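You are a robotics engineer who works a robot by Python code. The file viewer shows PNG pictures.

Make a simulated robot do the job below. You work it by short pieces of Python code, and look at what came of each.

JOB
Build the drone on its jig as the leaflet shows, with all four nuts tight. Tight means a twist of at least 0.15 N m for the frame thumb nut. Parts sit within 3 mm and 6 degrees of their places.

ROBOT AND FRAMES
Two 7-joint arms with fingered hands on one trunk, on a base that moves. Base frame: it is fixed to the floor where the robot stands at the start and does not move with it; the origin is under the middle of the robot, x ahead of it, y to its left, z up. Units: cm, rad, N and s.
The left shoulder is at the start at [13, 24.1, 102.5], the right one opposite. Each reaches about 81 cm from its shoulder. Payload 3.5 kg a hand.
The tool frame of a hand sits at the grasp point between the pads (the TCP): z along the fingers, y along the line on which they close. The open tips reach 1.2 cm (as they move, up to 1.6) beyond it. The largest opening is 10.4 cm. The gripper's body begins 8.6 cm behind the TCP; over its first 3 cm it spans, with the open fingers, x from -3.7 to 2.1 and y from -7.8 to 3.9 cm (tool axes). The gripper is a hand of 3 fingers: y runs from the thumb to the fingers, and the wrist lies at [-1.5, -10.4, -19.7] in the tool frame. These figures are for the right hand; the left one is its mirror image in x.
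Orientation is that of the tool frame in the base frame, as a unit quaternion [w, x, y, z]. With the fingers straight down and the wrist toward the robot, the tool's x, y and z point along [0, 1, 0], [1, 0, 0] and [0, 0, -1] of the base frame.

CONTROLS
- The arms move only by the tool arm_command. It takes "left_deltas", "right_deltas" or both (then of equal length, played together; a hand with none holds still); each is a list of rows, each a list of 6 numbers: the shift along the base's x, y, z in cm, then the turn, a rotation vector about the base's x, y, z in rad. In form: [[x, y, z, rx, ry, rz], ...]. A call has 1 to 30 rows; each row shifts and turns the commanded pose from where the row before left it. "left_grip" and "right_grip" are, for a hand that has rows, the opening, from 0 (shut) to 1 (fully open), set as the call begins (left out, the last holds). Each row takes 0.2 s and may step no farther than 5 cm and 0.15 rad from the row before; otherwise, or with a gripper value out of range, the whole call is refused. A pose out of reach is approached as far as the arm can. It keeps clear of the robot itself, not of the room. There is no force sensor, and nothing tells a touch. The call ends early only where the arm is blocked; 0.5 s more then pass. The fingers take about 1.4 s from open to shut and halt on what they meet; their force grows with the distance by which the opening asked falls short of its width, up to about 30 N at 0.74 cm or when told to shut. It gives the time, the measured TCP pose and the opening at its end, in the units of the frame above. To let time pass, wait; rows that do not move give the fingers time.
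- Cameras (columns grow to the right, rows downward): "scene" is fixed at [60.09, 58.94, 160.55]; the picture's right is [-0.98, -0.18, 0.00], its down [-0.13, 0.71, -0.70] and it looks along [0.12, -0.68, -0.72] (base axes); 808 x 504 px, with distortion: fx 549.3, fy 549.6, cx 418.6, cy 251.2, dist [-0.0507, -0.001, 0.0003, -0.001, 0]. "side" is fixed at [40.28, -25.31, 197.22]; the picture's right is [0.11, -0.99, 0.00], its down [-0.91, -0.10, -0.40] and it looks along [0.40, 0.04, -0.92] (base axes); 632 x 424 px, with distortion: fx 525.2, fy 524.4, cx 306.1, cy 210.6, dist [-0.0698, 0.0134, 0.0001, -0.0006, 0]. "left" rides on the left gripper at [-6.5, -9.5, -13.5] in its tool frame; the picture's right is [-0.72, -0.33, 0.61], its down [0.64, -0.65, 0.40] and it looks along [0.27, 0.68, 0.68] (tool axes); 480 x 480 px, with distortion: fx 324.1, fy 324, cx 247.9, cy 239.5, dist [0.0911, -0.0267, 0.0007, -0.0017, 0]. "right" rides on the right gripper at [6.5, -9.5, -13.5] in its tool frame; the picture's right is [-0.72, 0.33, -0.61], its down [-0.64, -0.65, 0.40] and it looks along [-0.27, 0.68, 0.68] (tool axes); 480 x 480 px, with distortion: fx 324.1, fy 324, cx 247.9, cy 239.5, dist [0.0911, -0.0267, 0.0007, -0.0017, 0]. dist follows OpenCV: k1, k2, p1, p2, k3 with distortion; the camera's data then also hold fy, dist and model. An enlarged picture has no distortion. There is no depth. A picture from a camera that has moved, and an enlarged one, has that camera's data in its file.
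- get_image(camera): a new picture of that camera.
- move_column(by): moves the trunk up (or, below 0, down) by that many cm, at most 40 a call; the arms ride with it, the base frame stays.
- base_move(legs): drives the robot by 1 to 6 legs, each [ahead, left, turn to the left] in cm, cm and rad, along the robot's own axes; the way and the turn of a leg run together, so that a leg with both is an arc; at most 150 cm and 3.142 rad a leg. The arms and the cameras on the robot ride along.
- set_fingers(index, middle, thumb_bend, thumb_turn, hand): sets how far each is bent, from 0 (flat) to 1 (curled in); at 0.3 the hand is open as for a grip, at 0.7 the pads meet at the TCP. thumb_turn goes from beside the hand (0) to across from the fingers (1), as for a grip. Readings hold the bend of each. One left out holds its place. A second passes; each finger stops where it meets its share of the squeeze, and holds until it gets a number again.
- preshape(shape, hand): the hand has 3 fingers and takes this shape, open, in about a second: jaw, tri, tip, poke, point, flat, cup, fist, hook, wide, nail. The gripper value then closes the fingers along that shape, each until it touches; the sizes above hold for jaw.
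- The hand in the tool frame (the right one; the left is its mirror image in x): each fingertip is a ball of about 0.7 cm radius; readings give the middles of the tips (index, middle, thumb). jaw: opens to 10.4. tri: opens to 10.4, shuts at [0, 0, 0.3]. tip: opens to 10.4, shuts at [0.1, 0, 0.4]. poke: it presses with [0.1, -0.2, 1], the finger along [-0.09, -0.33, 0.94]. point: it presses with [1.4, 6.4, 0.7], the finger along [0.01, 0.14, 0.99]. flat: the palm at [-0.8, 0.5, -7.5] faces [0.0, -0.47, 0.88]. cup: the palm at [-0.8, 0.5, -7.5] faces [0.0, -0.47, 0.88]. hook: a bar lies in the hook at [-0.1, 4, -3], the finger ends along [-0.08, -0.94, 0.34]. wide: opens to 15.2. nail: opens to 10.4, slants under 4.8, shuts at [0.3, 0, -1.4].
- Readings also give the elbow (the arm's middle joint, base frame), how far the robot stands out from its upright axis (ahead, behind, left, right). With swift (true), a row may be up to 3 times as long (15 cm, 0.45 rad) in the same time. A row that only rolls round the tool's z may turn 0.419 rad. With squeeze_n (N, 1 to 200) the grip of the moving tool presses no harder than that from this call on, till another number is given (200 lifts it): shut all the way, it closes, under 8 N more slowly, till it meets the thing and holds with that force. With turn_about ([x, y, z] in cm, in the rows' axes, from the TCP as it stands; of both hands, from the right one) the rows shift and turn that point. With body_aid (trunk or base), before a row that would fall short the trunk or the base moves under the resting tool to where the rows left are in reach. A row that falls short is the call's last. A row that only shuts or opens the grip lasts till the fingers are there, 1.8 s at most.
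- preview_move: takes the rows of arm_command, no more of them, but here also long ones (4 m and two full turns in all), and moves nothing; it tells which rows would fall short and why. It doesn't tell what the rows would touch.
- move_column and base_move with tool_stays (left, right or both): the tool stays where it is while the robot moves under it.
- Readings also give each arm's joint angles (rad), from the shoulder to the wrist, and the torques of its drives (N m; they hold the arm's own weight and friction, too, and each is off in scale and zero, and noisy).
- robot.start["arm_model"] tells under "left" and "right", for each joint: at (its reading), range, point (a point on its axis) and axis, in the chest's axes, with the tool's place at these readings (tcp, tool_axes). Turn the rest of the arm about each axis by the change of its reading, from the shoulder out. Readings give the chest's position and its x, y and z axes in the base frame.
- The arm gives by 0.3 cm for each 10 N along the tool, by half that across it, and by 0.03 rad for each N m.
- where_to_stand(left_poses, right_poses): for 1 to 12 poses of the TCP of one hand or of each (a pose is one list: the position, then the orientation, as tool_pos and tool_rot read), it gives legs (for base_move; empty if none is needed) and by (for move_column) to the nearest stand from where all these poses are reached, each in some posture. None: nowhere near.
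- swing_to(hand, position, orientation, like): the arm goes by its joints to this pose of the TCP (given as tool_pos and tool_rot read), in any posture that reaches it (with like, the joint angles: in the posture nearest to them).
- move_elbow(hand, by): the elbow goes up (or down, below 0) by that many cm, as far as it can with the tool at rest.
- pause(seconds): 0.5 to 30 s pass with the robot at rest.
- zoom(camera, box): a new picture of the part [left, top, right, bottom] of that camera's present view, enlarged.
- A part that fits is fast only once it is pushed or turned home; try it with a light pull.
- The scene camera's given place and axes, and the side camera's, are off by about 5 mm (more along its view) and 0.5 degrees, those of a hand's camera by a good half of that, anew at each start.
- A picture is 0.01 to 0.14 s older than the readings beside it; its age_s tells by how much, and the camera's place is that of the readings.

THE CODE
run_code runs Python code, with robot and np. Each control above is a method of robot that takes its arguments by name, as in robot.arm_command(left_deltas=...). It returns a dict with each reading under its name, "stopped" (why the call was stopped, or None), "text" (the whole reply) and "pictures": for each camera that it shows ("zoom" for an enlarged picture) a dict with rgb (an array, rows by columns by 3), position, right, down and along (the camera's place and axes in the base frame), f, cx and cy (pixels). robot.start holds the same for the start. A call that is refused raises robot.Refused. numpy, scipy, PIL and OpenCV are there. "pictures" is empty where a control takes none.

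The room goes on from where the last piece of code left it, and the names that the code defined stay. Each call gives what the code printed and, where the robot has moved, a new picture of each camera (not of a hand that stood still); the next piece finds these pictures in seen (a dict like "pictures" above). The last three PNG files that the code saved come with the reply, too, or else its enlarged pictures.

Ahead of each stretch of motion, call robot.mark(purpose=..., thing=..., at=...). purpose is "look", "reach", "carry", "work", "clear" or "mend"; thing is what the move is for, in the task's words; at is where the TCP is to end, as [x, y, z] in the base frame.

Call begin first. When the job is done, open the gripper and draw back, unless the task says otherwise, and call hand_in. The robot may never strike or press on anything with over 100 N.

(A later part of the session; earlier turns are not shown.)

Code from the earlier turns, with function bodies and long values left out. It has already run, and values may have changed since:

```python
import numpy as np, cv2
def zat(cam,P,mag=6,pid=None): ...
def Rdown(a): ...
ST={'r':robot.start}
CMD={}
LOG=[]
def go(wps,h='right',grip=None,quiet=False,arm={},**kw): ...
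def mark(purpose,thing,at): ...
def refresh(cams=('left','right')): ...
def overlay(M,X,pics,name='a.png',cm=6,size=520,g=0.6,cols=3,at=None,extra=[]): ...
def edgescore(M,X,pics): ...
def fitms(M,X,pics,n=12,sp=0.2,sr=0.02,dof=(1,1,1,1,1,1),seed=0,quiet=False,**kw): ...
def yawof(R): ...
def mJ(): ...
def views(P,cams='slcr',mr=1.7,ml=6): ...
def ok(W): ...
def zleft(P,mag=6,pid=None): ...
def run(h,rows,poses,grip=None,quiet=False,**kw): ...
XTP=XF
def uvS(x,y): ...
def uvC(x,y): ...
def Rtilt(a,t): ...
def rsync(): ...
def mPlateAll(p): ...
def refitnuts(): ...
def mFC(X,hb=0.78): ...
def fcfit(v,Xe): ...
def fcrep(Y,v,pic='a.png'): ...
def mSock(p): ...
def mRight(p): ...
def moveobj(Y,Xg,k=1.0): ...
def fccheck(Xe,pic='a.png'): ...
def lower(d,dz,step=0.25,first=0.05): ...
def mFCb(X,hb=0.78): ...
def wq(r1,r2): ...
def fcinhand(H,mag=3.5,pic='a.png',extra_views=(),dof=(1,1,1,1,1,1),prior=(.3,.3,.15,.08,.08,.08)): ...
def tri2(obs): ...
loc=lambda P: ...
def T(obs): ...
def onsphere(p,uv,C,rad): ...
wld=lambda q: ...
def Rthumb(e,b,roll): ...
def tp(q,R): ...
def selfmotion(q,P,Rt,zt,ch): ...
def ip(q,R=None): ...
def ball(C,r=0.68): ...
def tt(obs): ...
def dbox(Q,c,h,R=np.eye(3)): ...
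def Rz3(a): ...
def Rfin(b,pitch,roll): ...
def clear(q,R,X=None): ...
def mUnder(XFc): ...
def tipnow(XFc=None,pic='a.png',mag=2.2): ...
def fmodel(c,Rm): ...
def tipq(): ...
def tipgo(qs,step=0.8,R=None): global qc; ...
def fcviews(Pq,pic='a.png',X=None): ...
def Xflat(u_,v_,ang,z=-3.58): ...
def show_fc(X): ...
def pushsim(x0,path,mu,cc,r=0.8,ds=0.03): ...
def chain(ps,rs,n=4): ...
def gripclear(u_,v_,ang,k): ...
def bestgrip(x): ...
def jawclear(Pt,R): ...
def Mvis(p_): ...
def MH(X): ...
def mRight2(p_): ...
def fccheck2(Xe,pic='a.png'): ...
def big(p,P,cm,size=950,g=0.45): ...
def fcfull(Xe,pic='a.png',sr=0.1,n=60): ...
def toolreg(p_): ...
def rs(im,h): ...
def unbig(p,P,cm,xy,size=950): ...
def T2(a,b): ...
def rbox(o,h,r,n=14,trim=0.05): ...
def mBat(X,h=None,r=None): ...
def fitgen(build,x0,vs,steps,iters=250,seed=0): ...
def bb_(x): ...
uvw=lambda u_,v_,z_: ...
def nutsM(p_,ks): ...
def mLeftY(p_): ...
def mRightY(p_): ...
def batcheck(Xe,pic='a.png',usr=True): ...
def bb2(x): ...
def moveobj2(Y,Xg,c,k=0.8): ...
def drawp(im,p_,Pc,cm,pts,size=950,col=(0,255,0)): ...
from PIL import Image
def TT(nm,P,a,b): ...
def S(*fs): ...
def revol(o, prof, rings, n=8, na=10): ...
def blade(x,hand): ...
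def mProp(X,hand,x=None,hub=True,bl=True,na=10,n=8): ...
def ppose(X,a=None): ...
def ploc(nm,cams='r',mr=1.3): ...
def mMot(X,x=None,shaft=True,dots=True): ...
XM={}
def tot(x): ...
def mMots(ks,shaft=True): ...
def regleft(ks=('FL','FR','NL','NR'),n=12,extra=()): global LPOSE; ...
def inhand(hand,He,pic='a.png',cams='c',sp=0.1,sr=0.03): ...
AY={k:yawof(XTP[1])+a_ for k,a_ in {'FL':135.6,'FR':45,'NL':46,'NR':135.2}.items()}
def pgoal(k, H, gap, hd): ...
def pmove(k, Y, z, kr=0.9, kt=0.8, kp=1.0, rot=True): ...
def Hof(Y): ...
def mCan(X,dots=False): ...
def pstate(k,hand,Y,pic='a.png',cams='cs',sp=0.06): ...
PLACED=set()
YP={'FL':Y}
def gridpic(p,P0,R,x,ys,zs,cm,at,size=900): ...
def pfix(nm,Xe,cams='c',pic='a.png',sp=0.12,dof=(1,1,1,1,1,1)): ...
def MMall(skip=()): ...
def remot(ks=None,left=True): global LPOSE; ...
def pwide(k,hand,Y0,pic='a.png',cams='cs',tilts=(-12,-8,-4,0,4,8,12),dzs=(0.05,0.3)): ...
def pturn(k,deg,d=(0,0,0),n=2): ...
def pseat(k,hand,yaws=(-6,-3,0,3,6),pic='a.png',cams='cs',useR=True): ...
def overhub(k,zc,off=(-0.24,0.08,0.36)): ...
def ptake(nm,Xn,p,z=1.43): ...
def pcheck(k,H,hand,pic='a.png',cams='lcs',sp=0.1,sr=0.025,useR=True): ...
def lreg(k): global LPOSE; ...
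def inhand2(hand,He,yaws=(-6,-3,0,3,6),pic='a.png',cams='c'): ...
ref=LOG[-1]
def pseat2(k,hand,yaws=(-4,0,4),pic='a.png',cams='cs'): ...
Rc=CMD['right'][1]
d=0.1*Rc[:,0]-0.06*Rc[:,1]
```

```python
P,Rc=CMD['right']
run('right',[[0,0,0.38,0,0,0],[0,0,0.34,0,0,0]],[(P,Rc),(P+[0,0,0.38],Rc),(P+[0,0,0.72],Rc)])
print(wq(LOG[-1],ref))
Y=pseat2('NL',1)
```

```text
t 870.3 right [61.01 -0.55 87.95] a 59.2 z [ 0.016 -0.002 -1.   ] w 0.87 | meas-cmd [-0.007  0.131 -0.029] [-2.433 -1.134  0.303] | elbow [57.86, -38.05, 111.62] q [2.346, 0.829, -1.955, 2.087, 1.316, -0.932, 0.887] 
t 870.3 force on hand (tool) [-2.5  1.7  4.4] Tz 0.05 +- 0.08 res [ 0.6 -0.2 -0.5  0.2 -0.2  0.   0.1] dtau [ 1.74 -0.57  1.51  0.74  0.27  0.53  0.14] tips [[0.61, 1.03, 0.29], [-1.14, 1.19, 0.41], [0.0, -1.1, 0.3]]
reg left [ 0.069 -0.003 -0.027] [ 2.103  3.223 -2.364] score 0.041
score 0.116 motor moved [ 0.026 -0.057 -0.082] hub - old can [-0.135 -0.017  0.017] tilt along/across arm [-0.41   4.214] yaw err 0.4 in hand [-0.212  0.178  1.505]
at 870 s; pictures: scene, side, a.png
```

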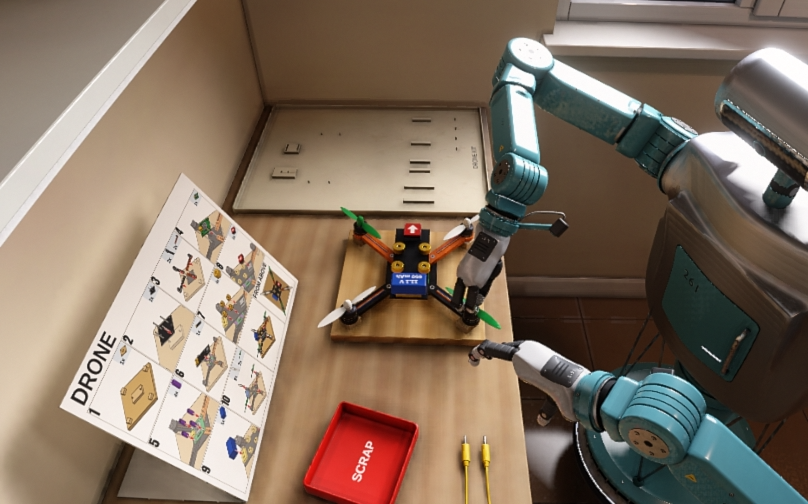

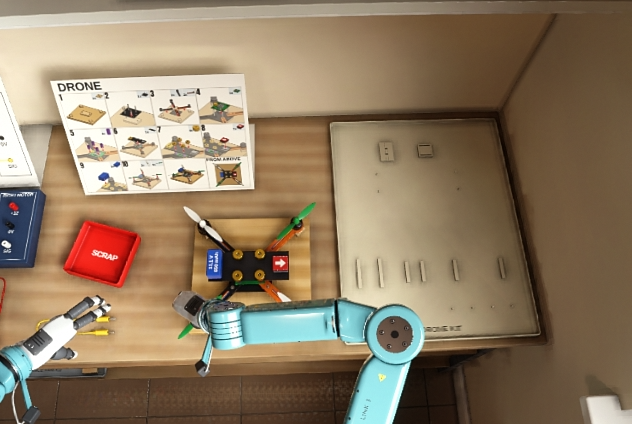

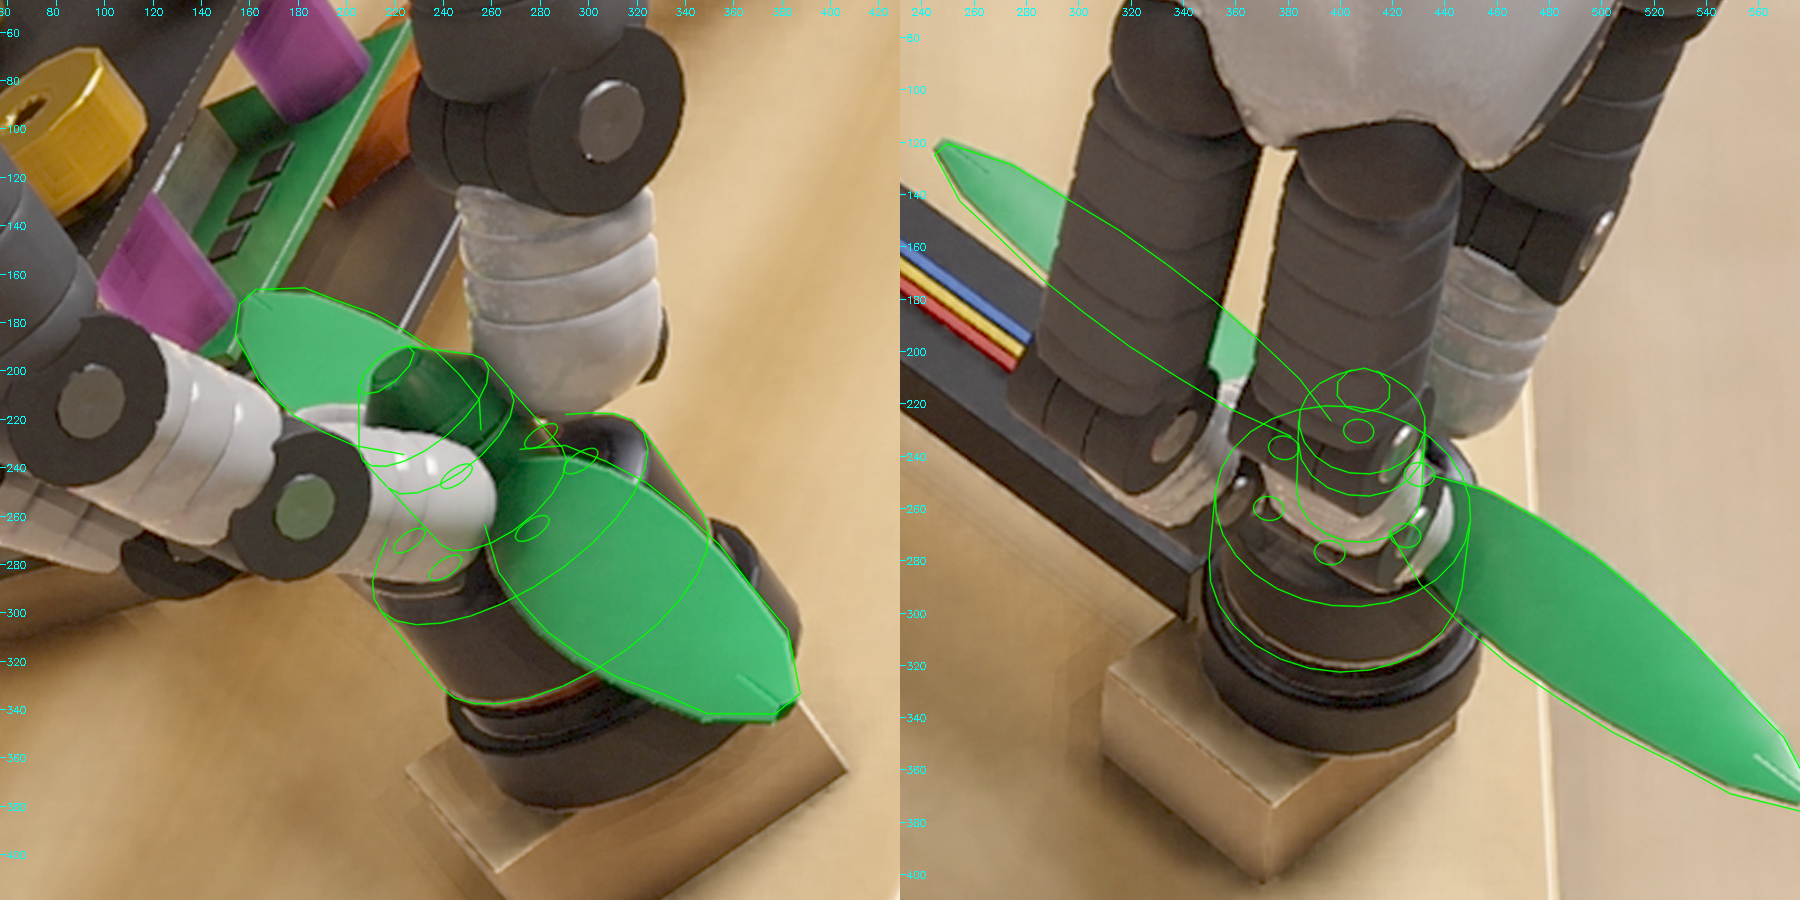

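```python
PLACED.add('NL'); YP['NL']=Y
P,Rc=CMD['right']; Pe=uvw(13,49,101); mark('clear','green propeller',Pe)
W=[(P+[0,0,5],None),(Pe,Rdown(55))]
print(ok(W))
run('right',[[0,0,-0.15,0,0,0],[0,0,0,0,0,0],[0,0,0.7,0,0,0],[0,0,1.6,0,0,0]],[(P+[0,0,z_],Rc) for z_ in (0,-.15,-.15,.55,2.15)],0.2,quiet=True,squeeze_n=12)
go(W,grip=1.0,blend=2.5)
remot(left=False)
p1=zat('side',XTP[0]-[0,0,1],2.7); p2=zat('scene',XTP[0]-[0,0,1],2.8)
Image.fromarray(big(p1,XTP[0]-[0,0,1],18,1500,0.7)).save('a.png'); Image.fromarray(big(p2,XTP[0]-[0,0,1],19,1500,0.7)).save('b.png')
```

```text
7 rows: every row is in reach
elbow min z 111 max u 48 end [ 56. -40. 115.] min margins [0.5  1.24 0.67 0.21 1.19 0.6  1.93] q end [ 2.47  0.88 -1.45  2.3   1.67 -1.41  1.08]
True
t 873.4 right [ 50.35  -5.59 101.16] a 55.3 z [ 0.  0. -1.] w 9.77 | meas-cmd [-0.033  0.025  0.16 ] [-0.     0.     5.334] | elbow [54.38, -41.44, 117.48] q [2.632, 0.883, -1.635, 2.302, 1.714, -1.297, 1.063] 
FL [82.576  2.874 86.341] moved [-0.11  0.02 -0.  ] angle 135.72 score 0.118 prop [-0.013  0.     0.064] tilt [-0.806  0.418] yaw err 0.9
FR [ 85.686 -18.21   86.365] moved [-0.02  0.03 -0.  ] angle 44.88 score 0.110 prop [ 0.013 -0.014 -0.022] tilt [-0.312  0.019] yaw err -0.0
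NL [61.483 -0.612 86.328] moved [-0.11 -0.07 -0.  ] angle -133.62 score 0.112 prop [ 0.02  -0.006 -0.019] tilt [-0.432 -0.5  ] yaw err -0.0
NR [ 64.819 -21.273  86.319] moved [-0.01 -0.05 -0.01] angle -45.07 score 0.133 prop [-0.021 -0.002  0.027] tilt [-0.289  0.272] yaw err -0.3
at 882 s; pictures: scene, right, side, a.png, b.png
```

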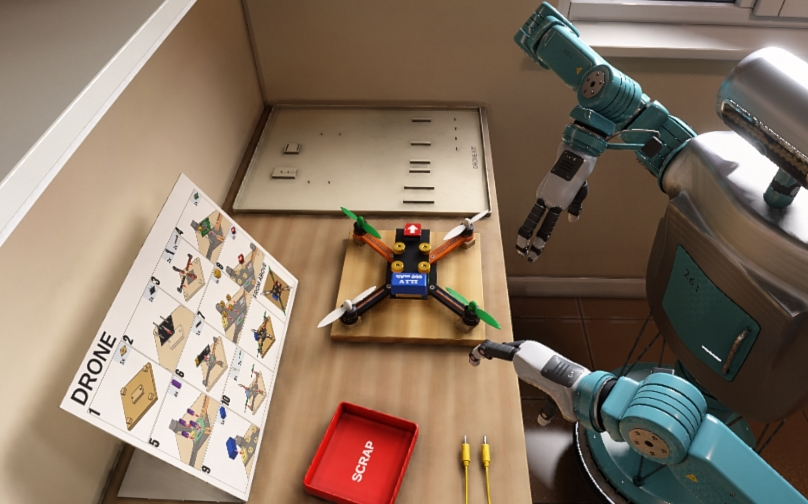

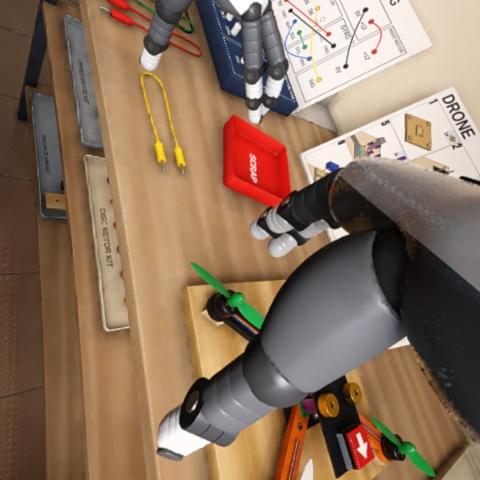

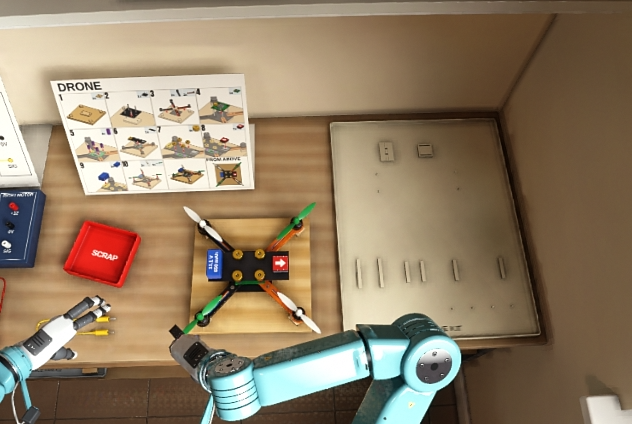

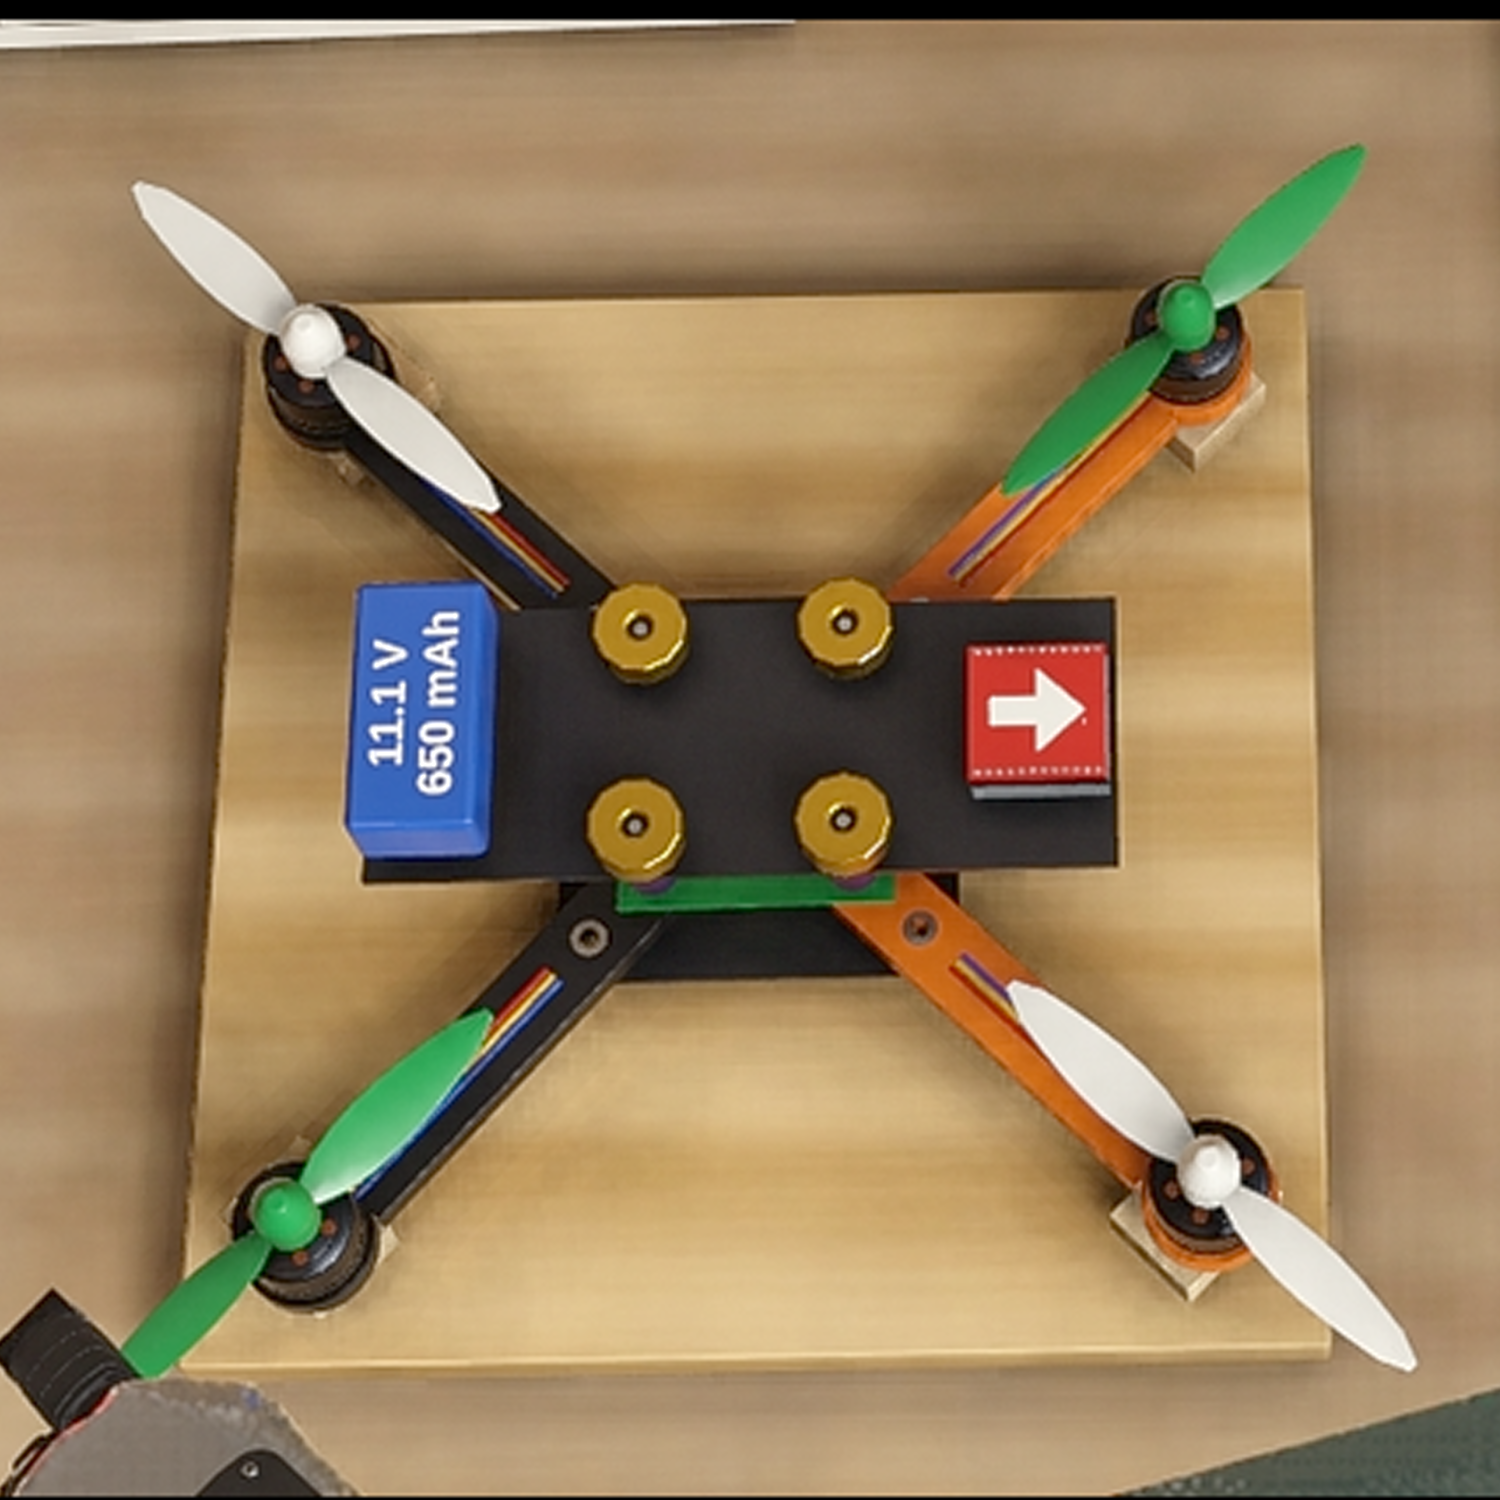

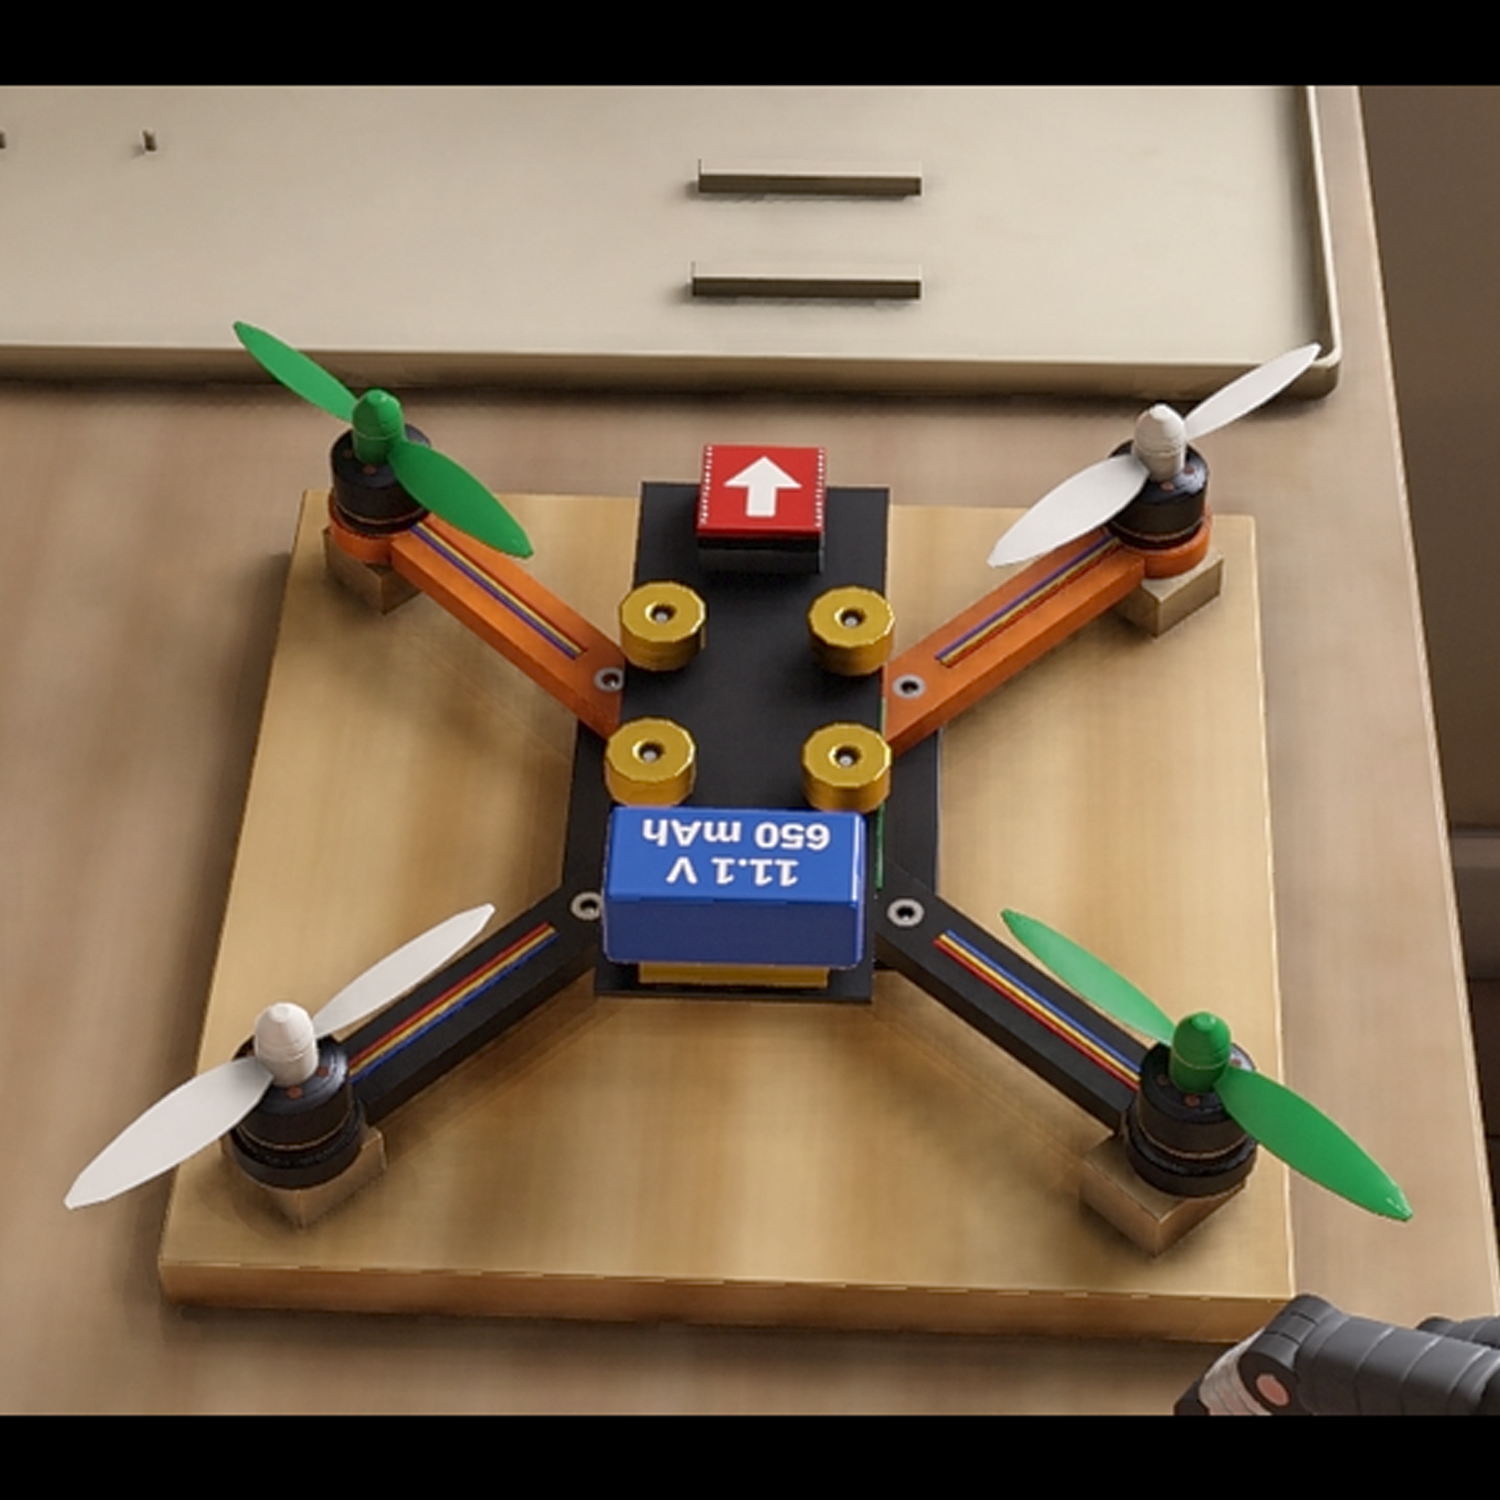

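```python
refresh()
rows=[]
for c_ in ('scene','side'):
    a=np.array(robot.start['pictures'][c_]['rgb']); b=np.array(robot.get_image(camera=c_)['pictures'][c_]['rgb'])
    im=np.concatenate([a,b],1); rows.append(np.array(Image.fromarray(im).resize((1800,int(im.shape[0]*1800/im.shape[1])))))
Image.fromarray(np.concatenate(rows,0)).save('a.png')
lreg('NL')
a_=zleft(wld((0,-1,-0.5)),2.6); b_=zleft(wld((7,0,1)),6); c_=zleft(wld((-7,0,1)),5)
Image.fromarray(np.concatenate([big(a_,wld((0,-1,-0.5)),8,660,0.6),big(b_,wld((7,0,1)),3.2,660,0.6),big(c_,wld((-7,0,1)),4,660,0.6)],1)).save('b.png')
print(ST['r']['right_width'],ST['r']['left_width'])
```

```text
reg left [-0.077 -0.017  0.025] [2.507 4.378 2.36 ] score 0.050
9.77 10.37
at 888 s; pictures: a.png, b.png
```

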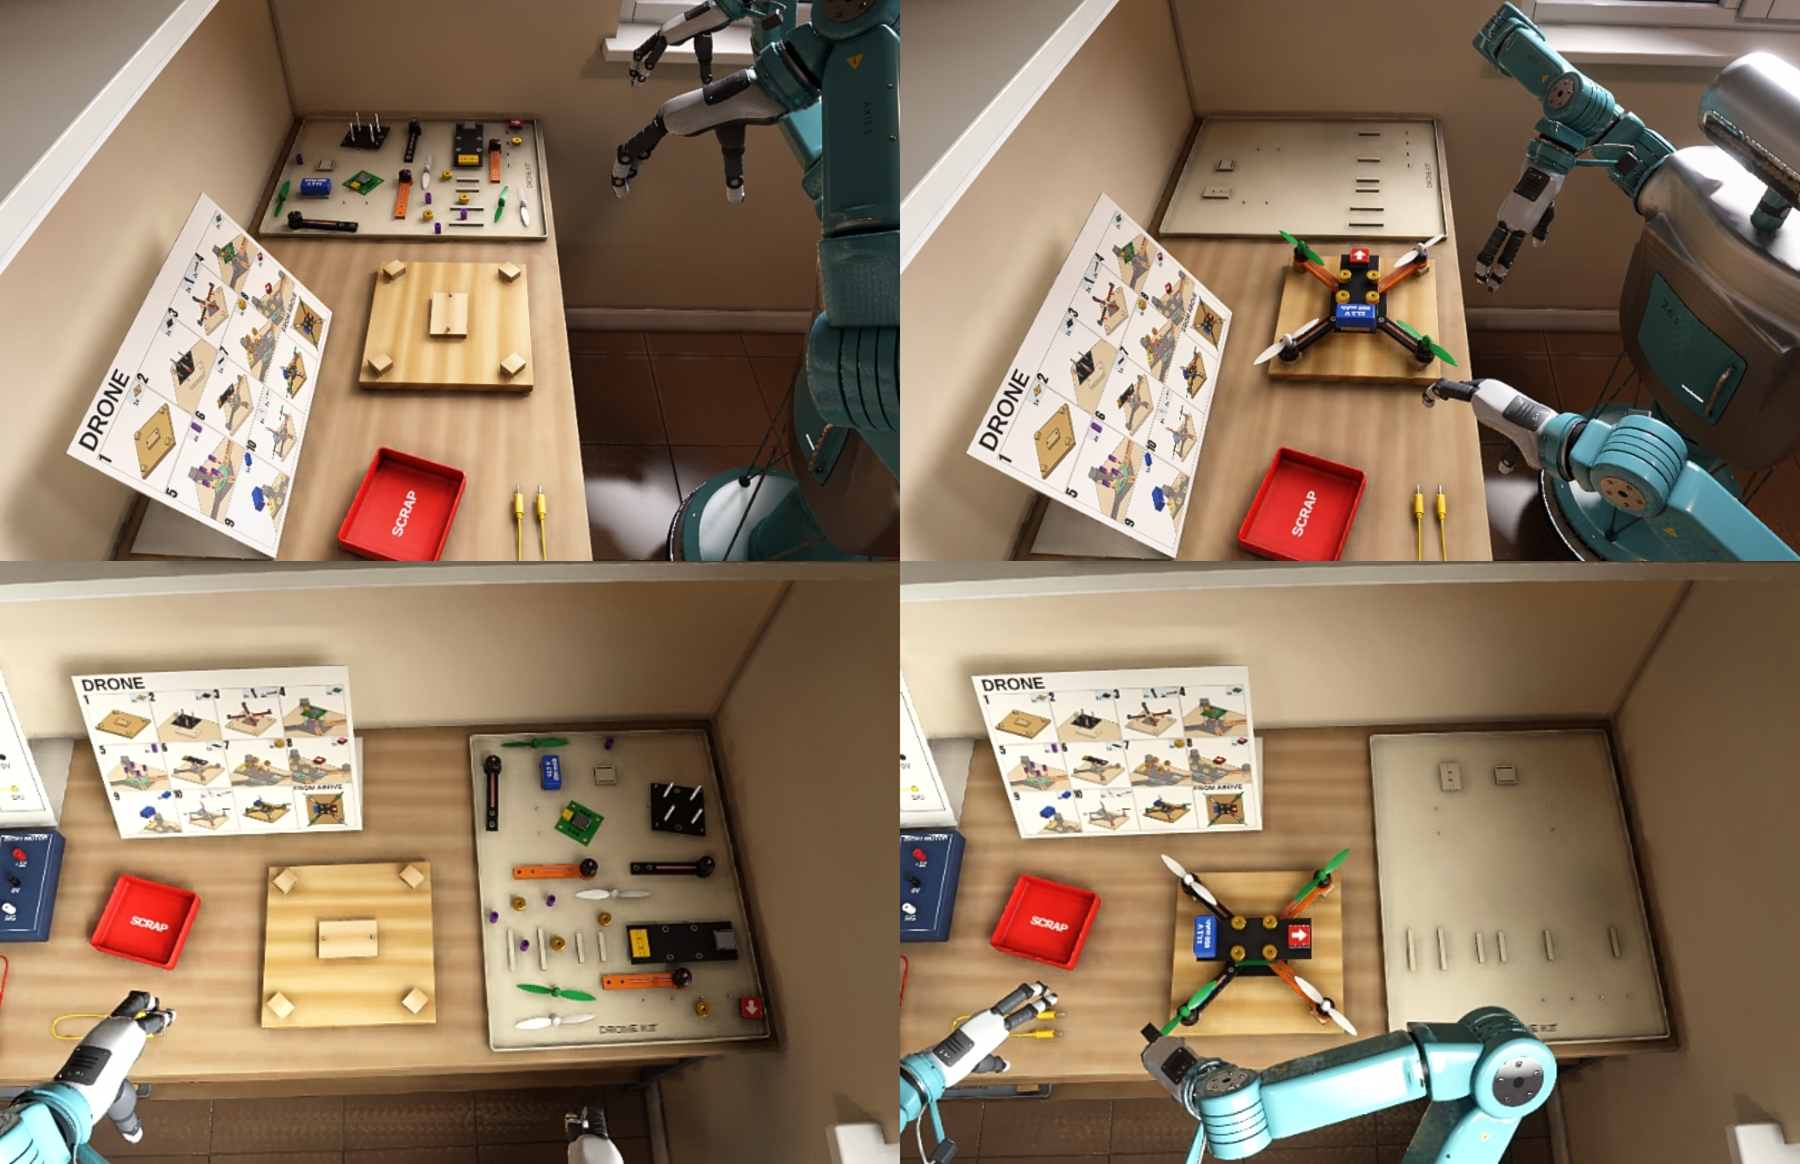

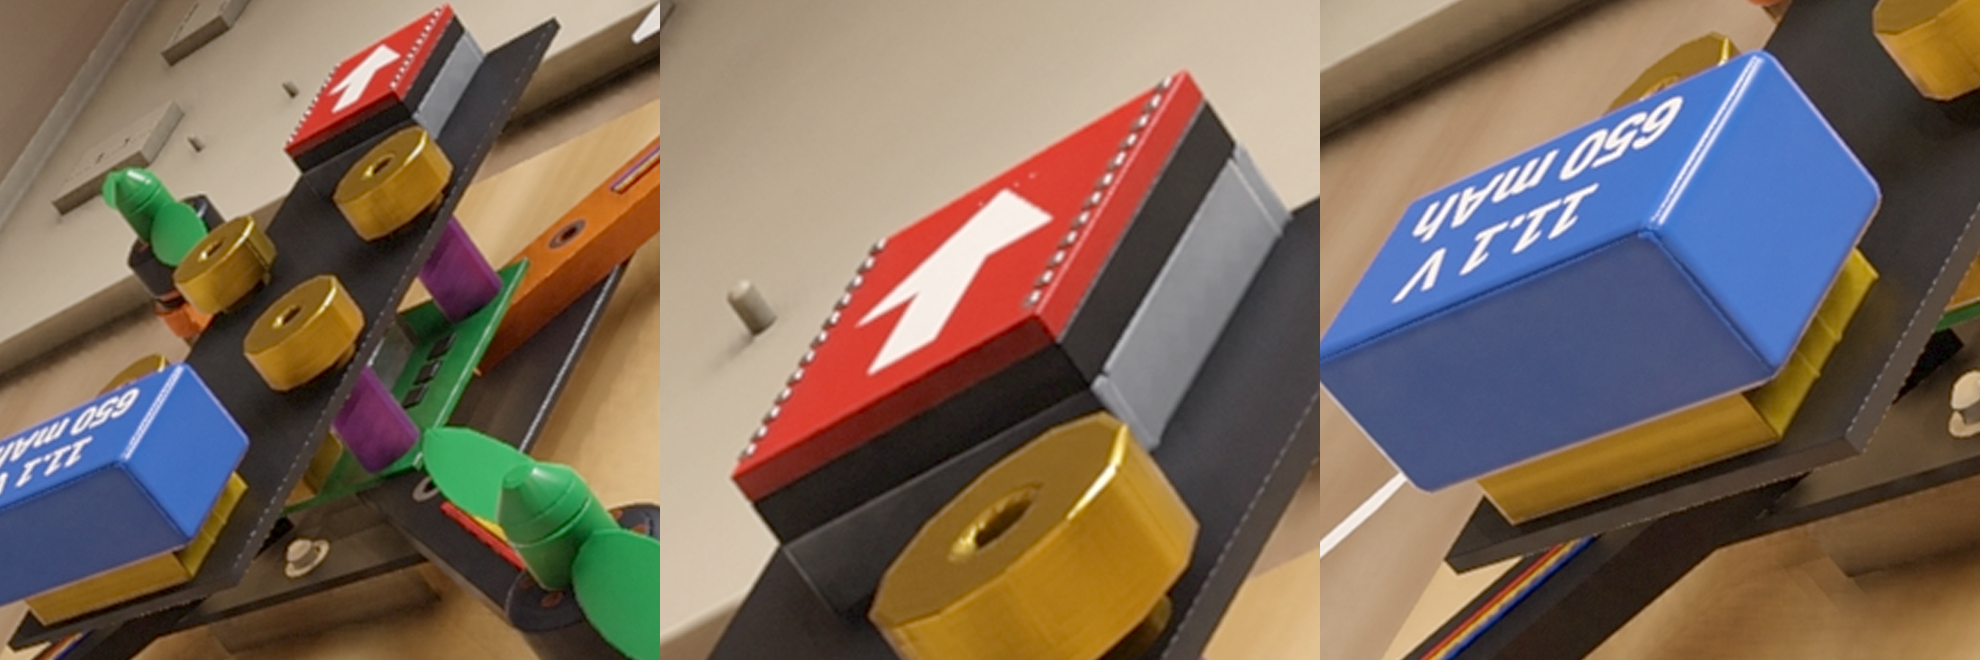

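Request:
hand_in()

```text
Handed in.
```

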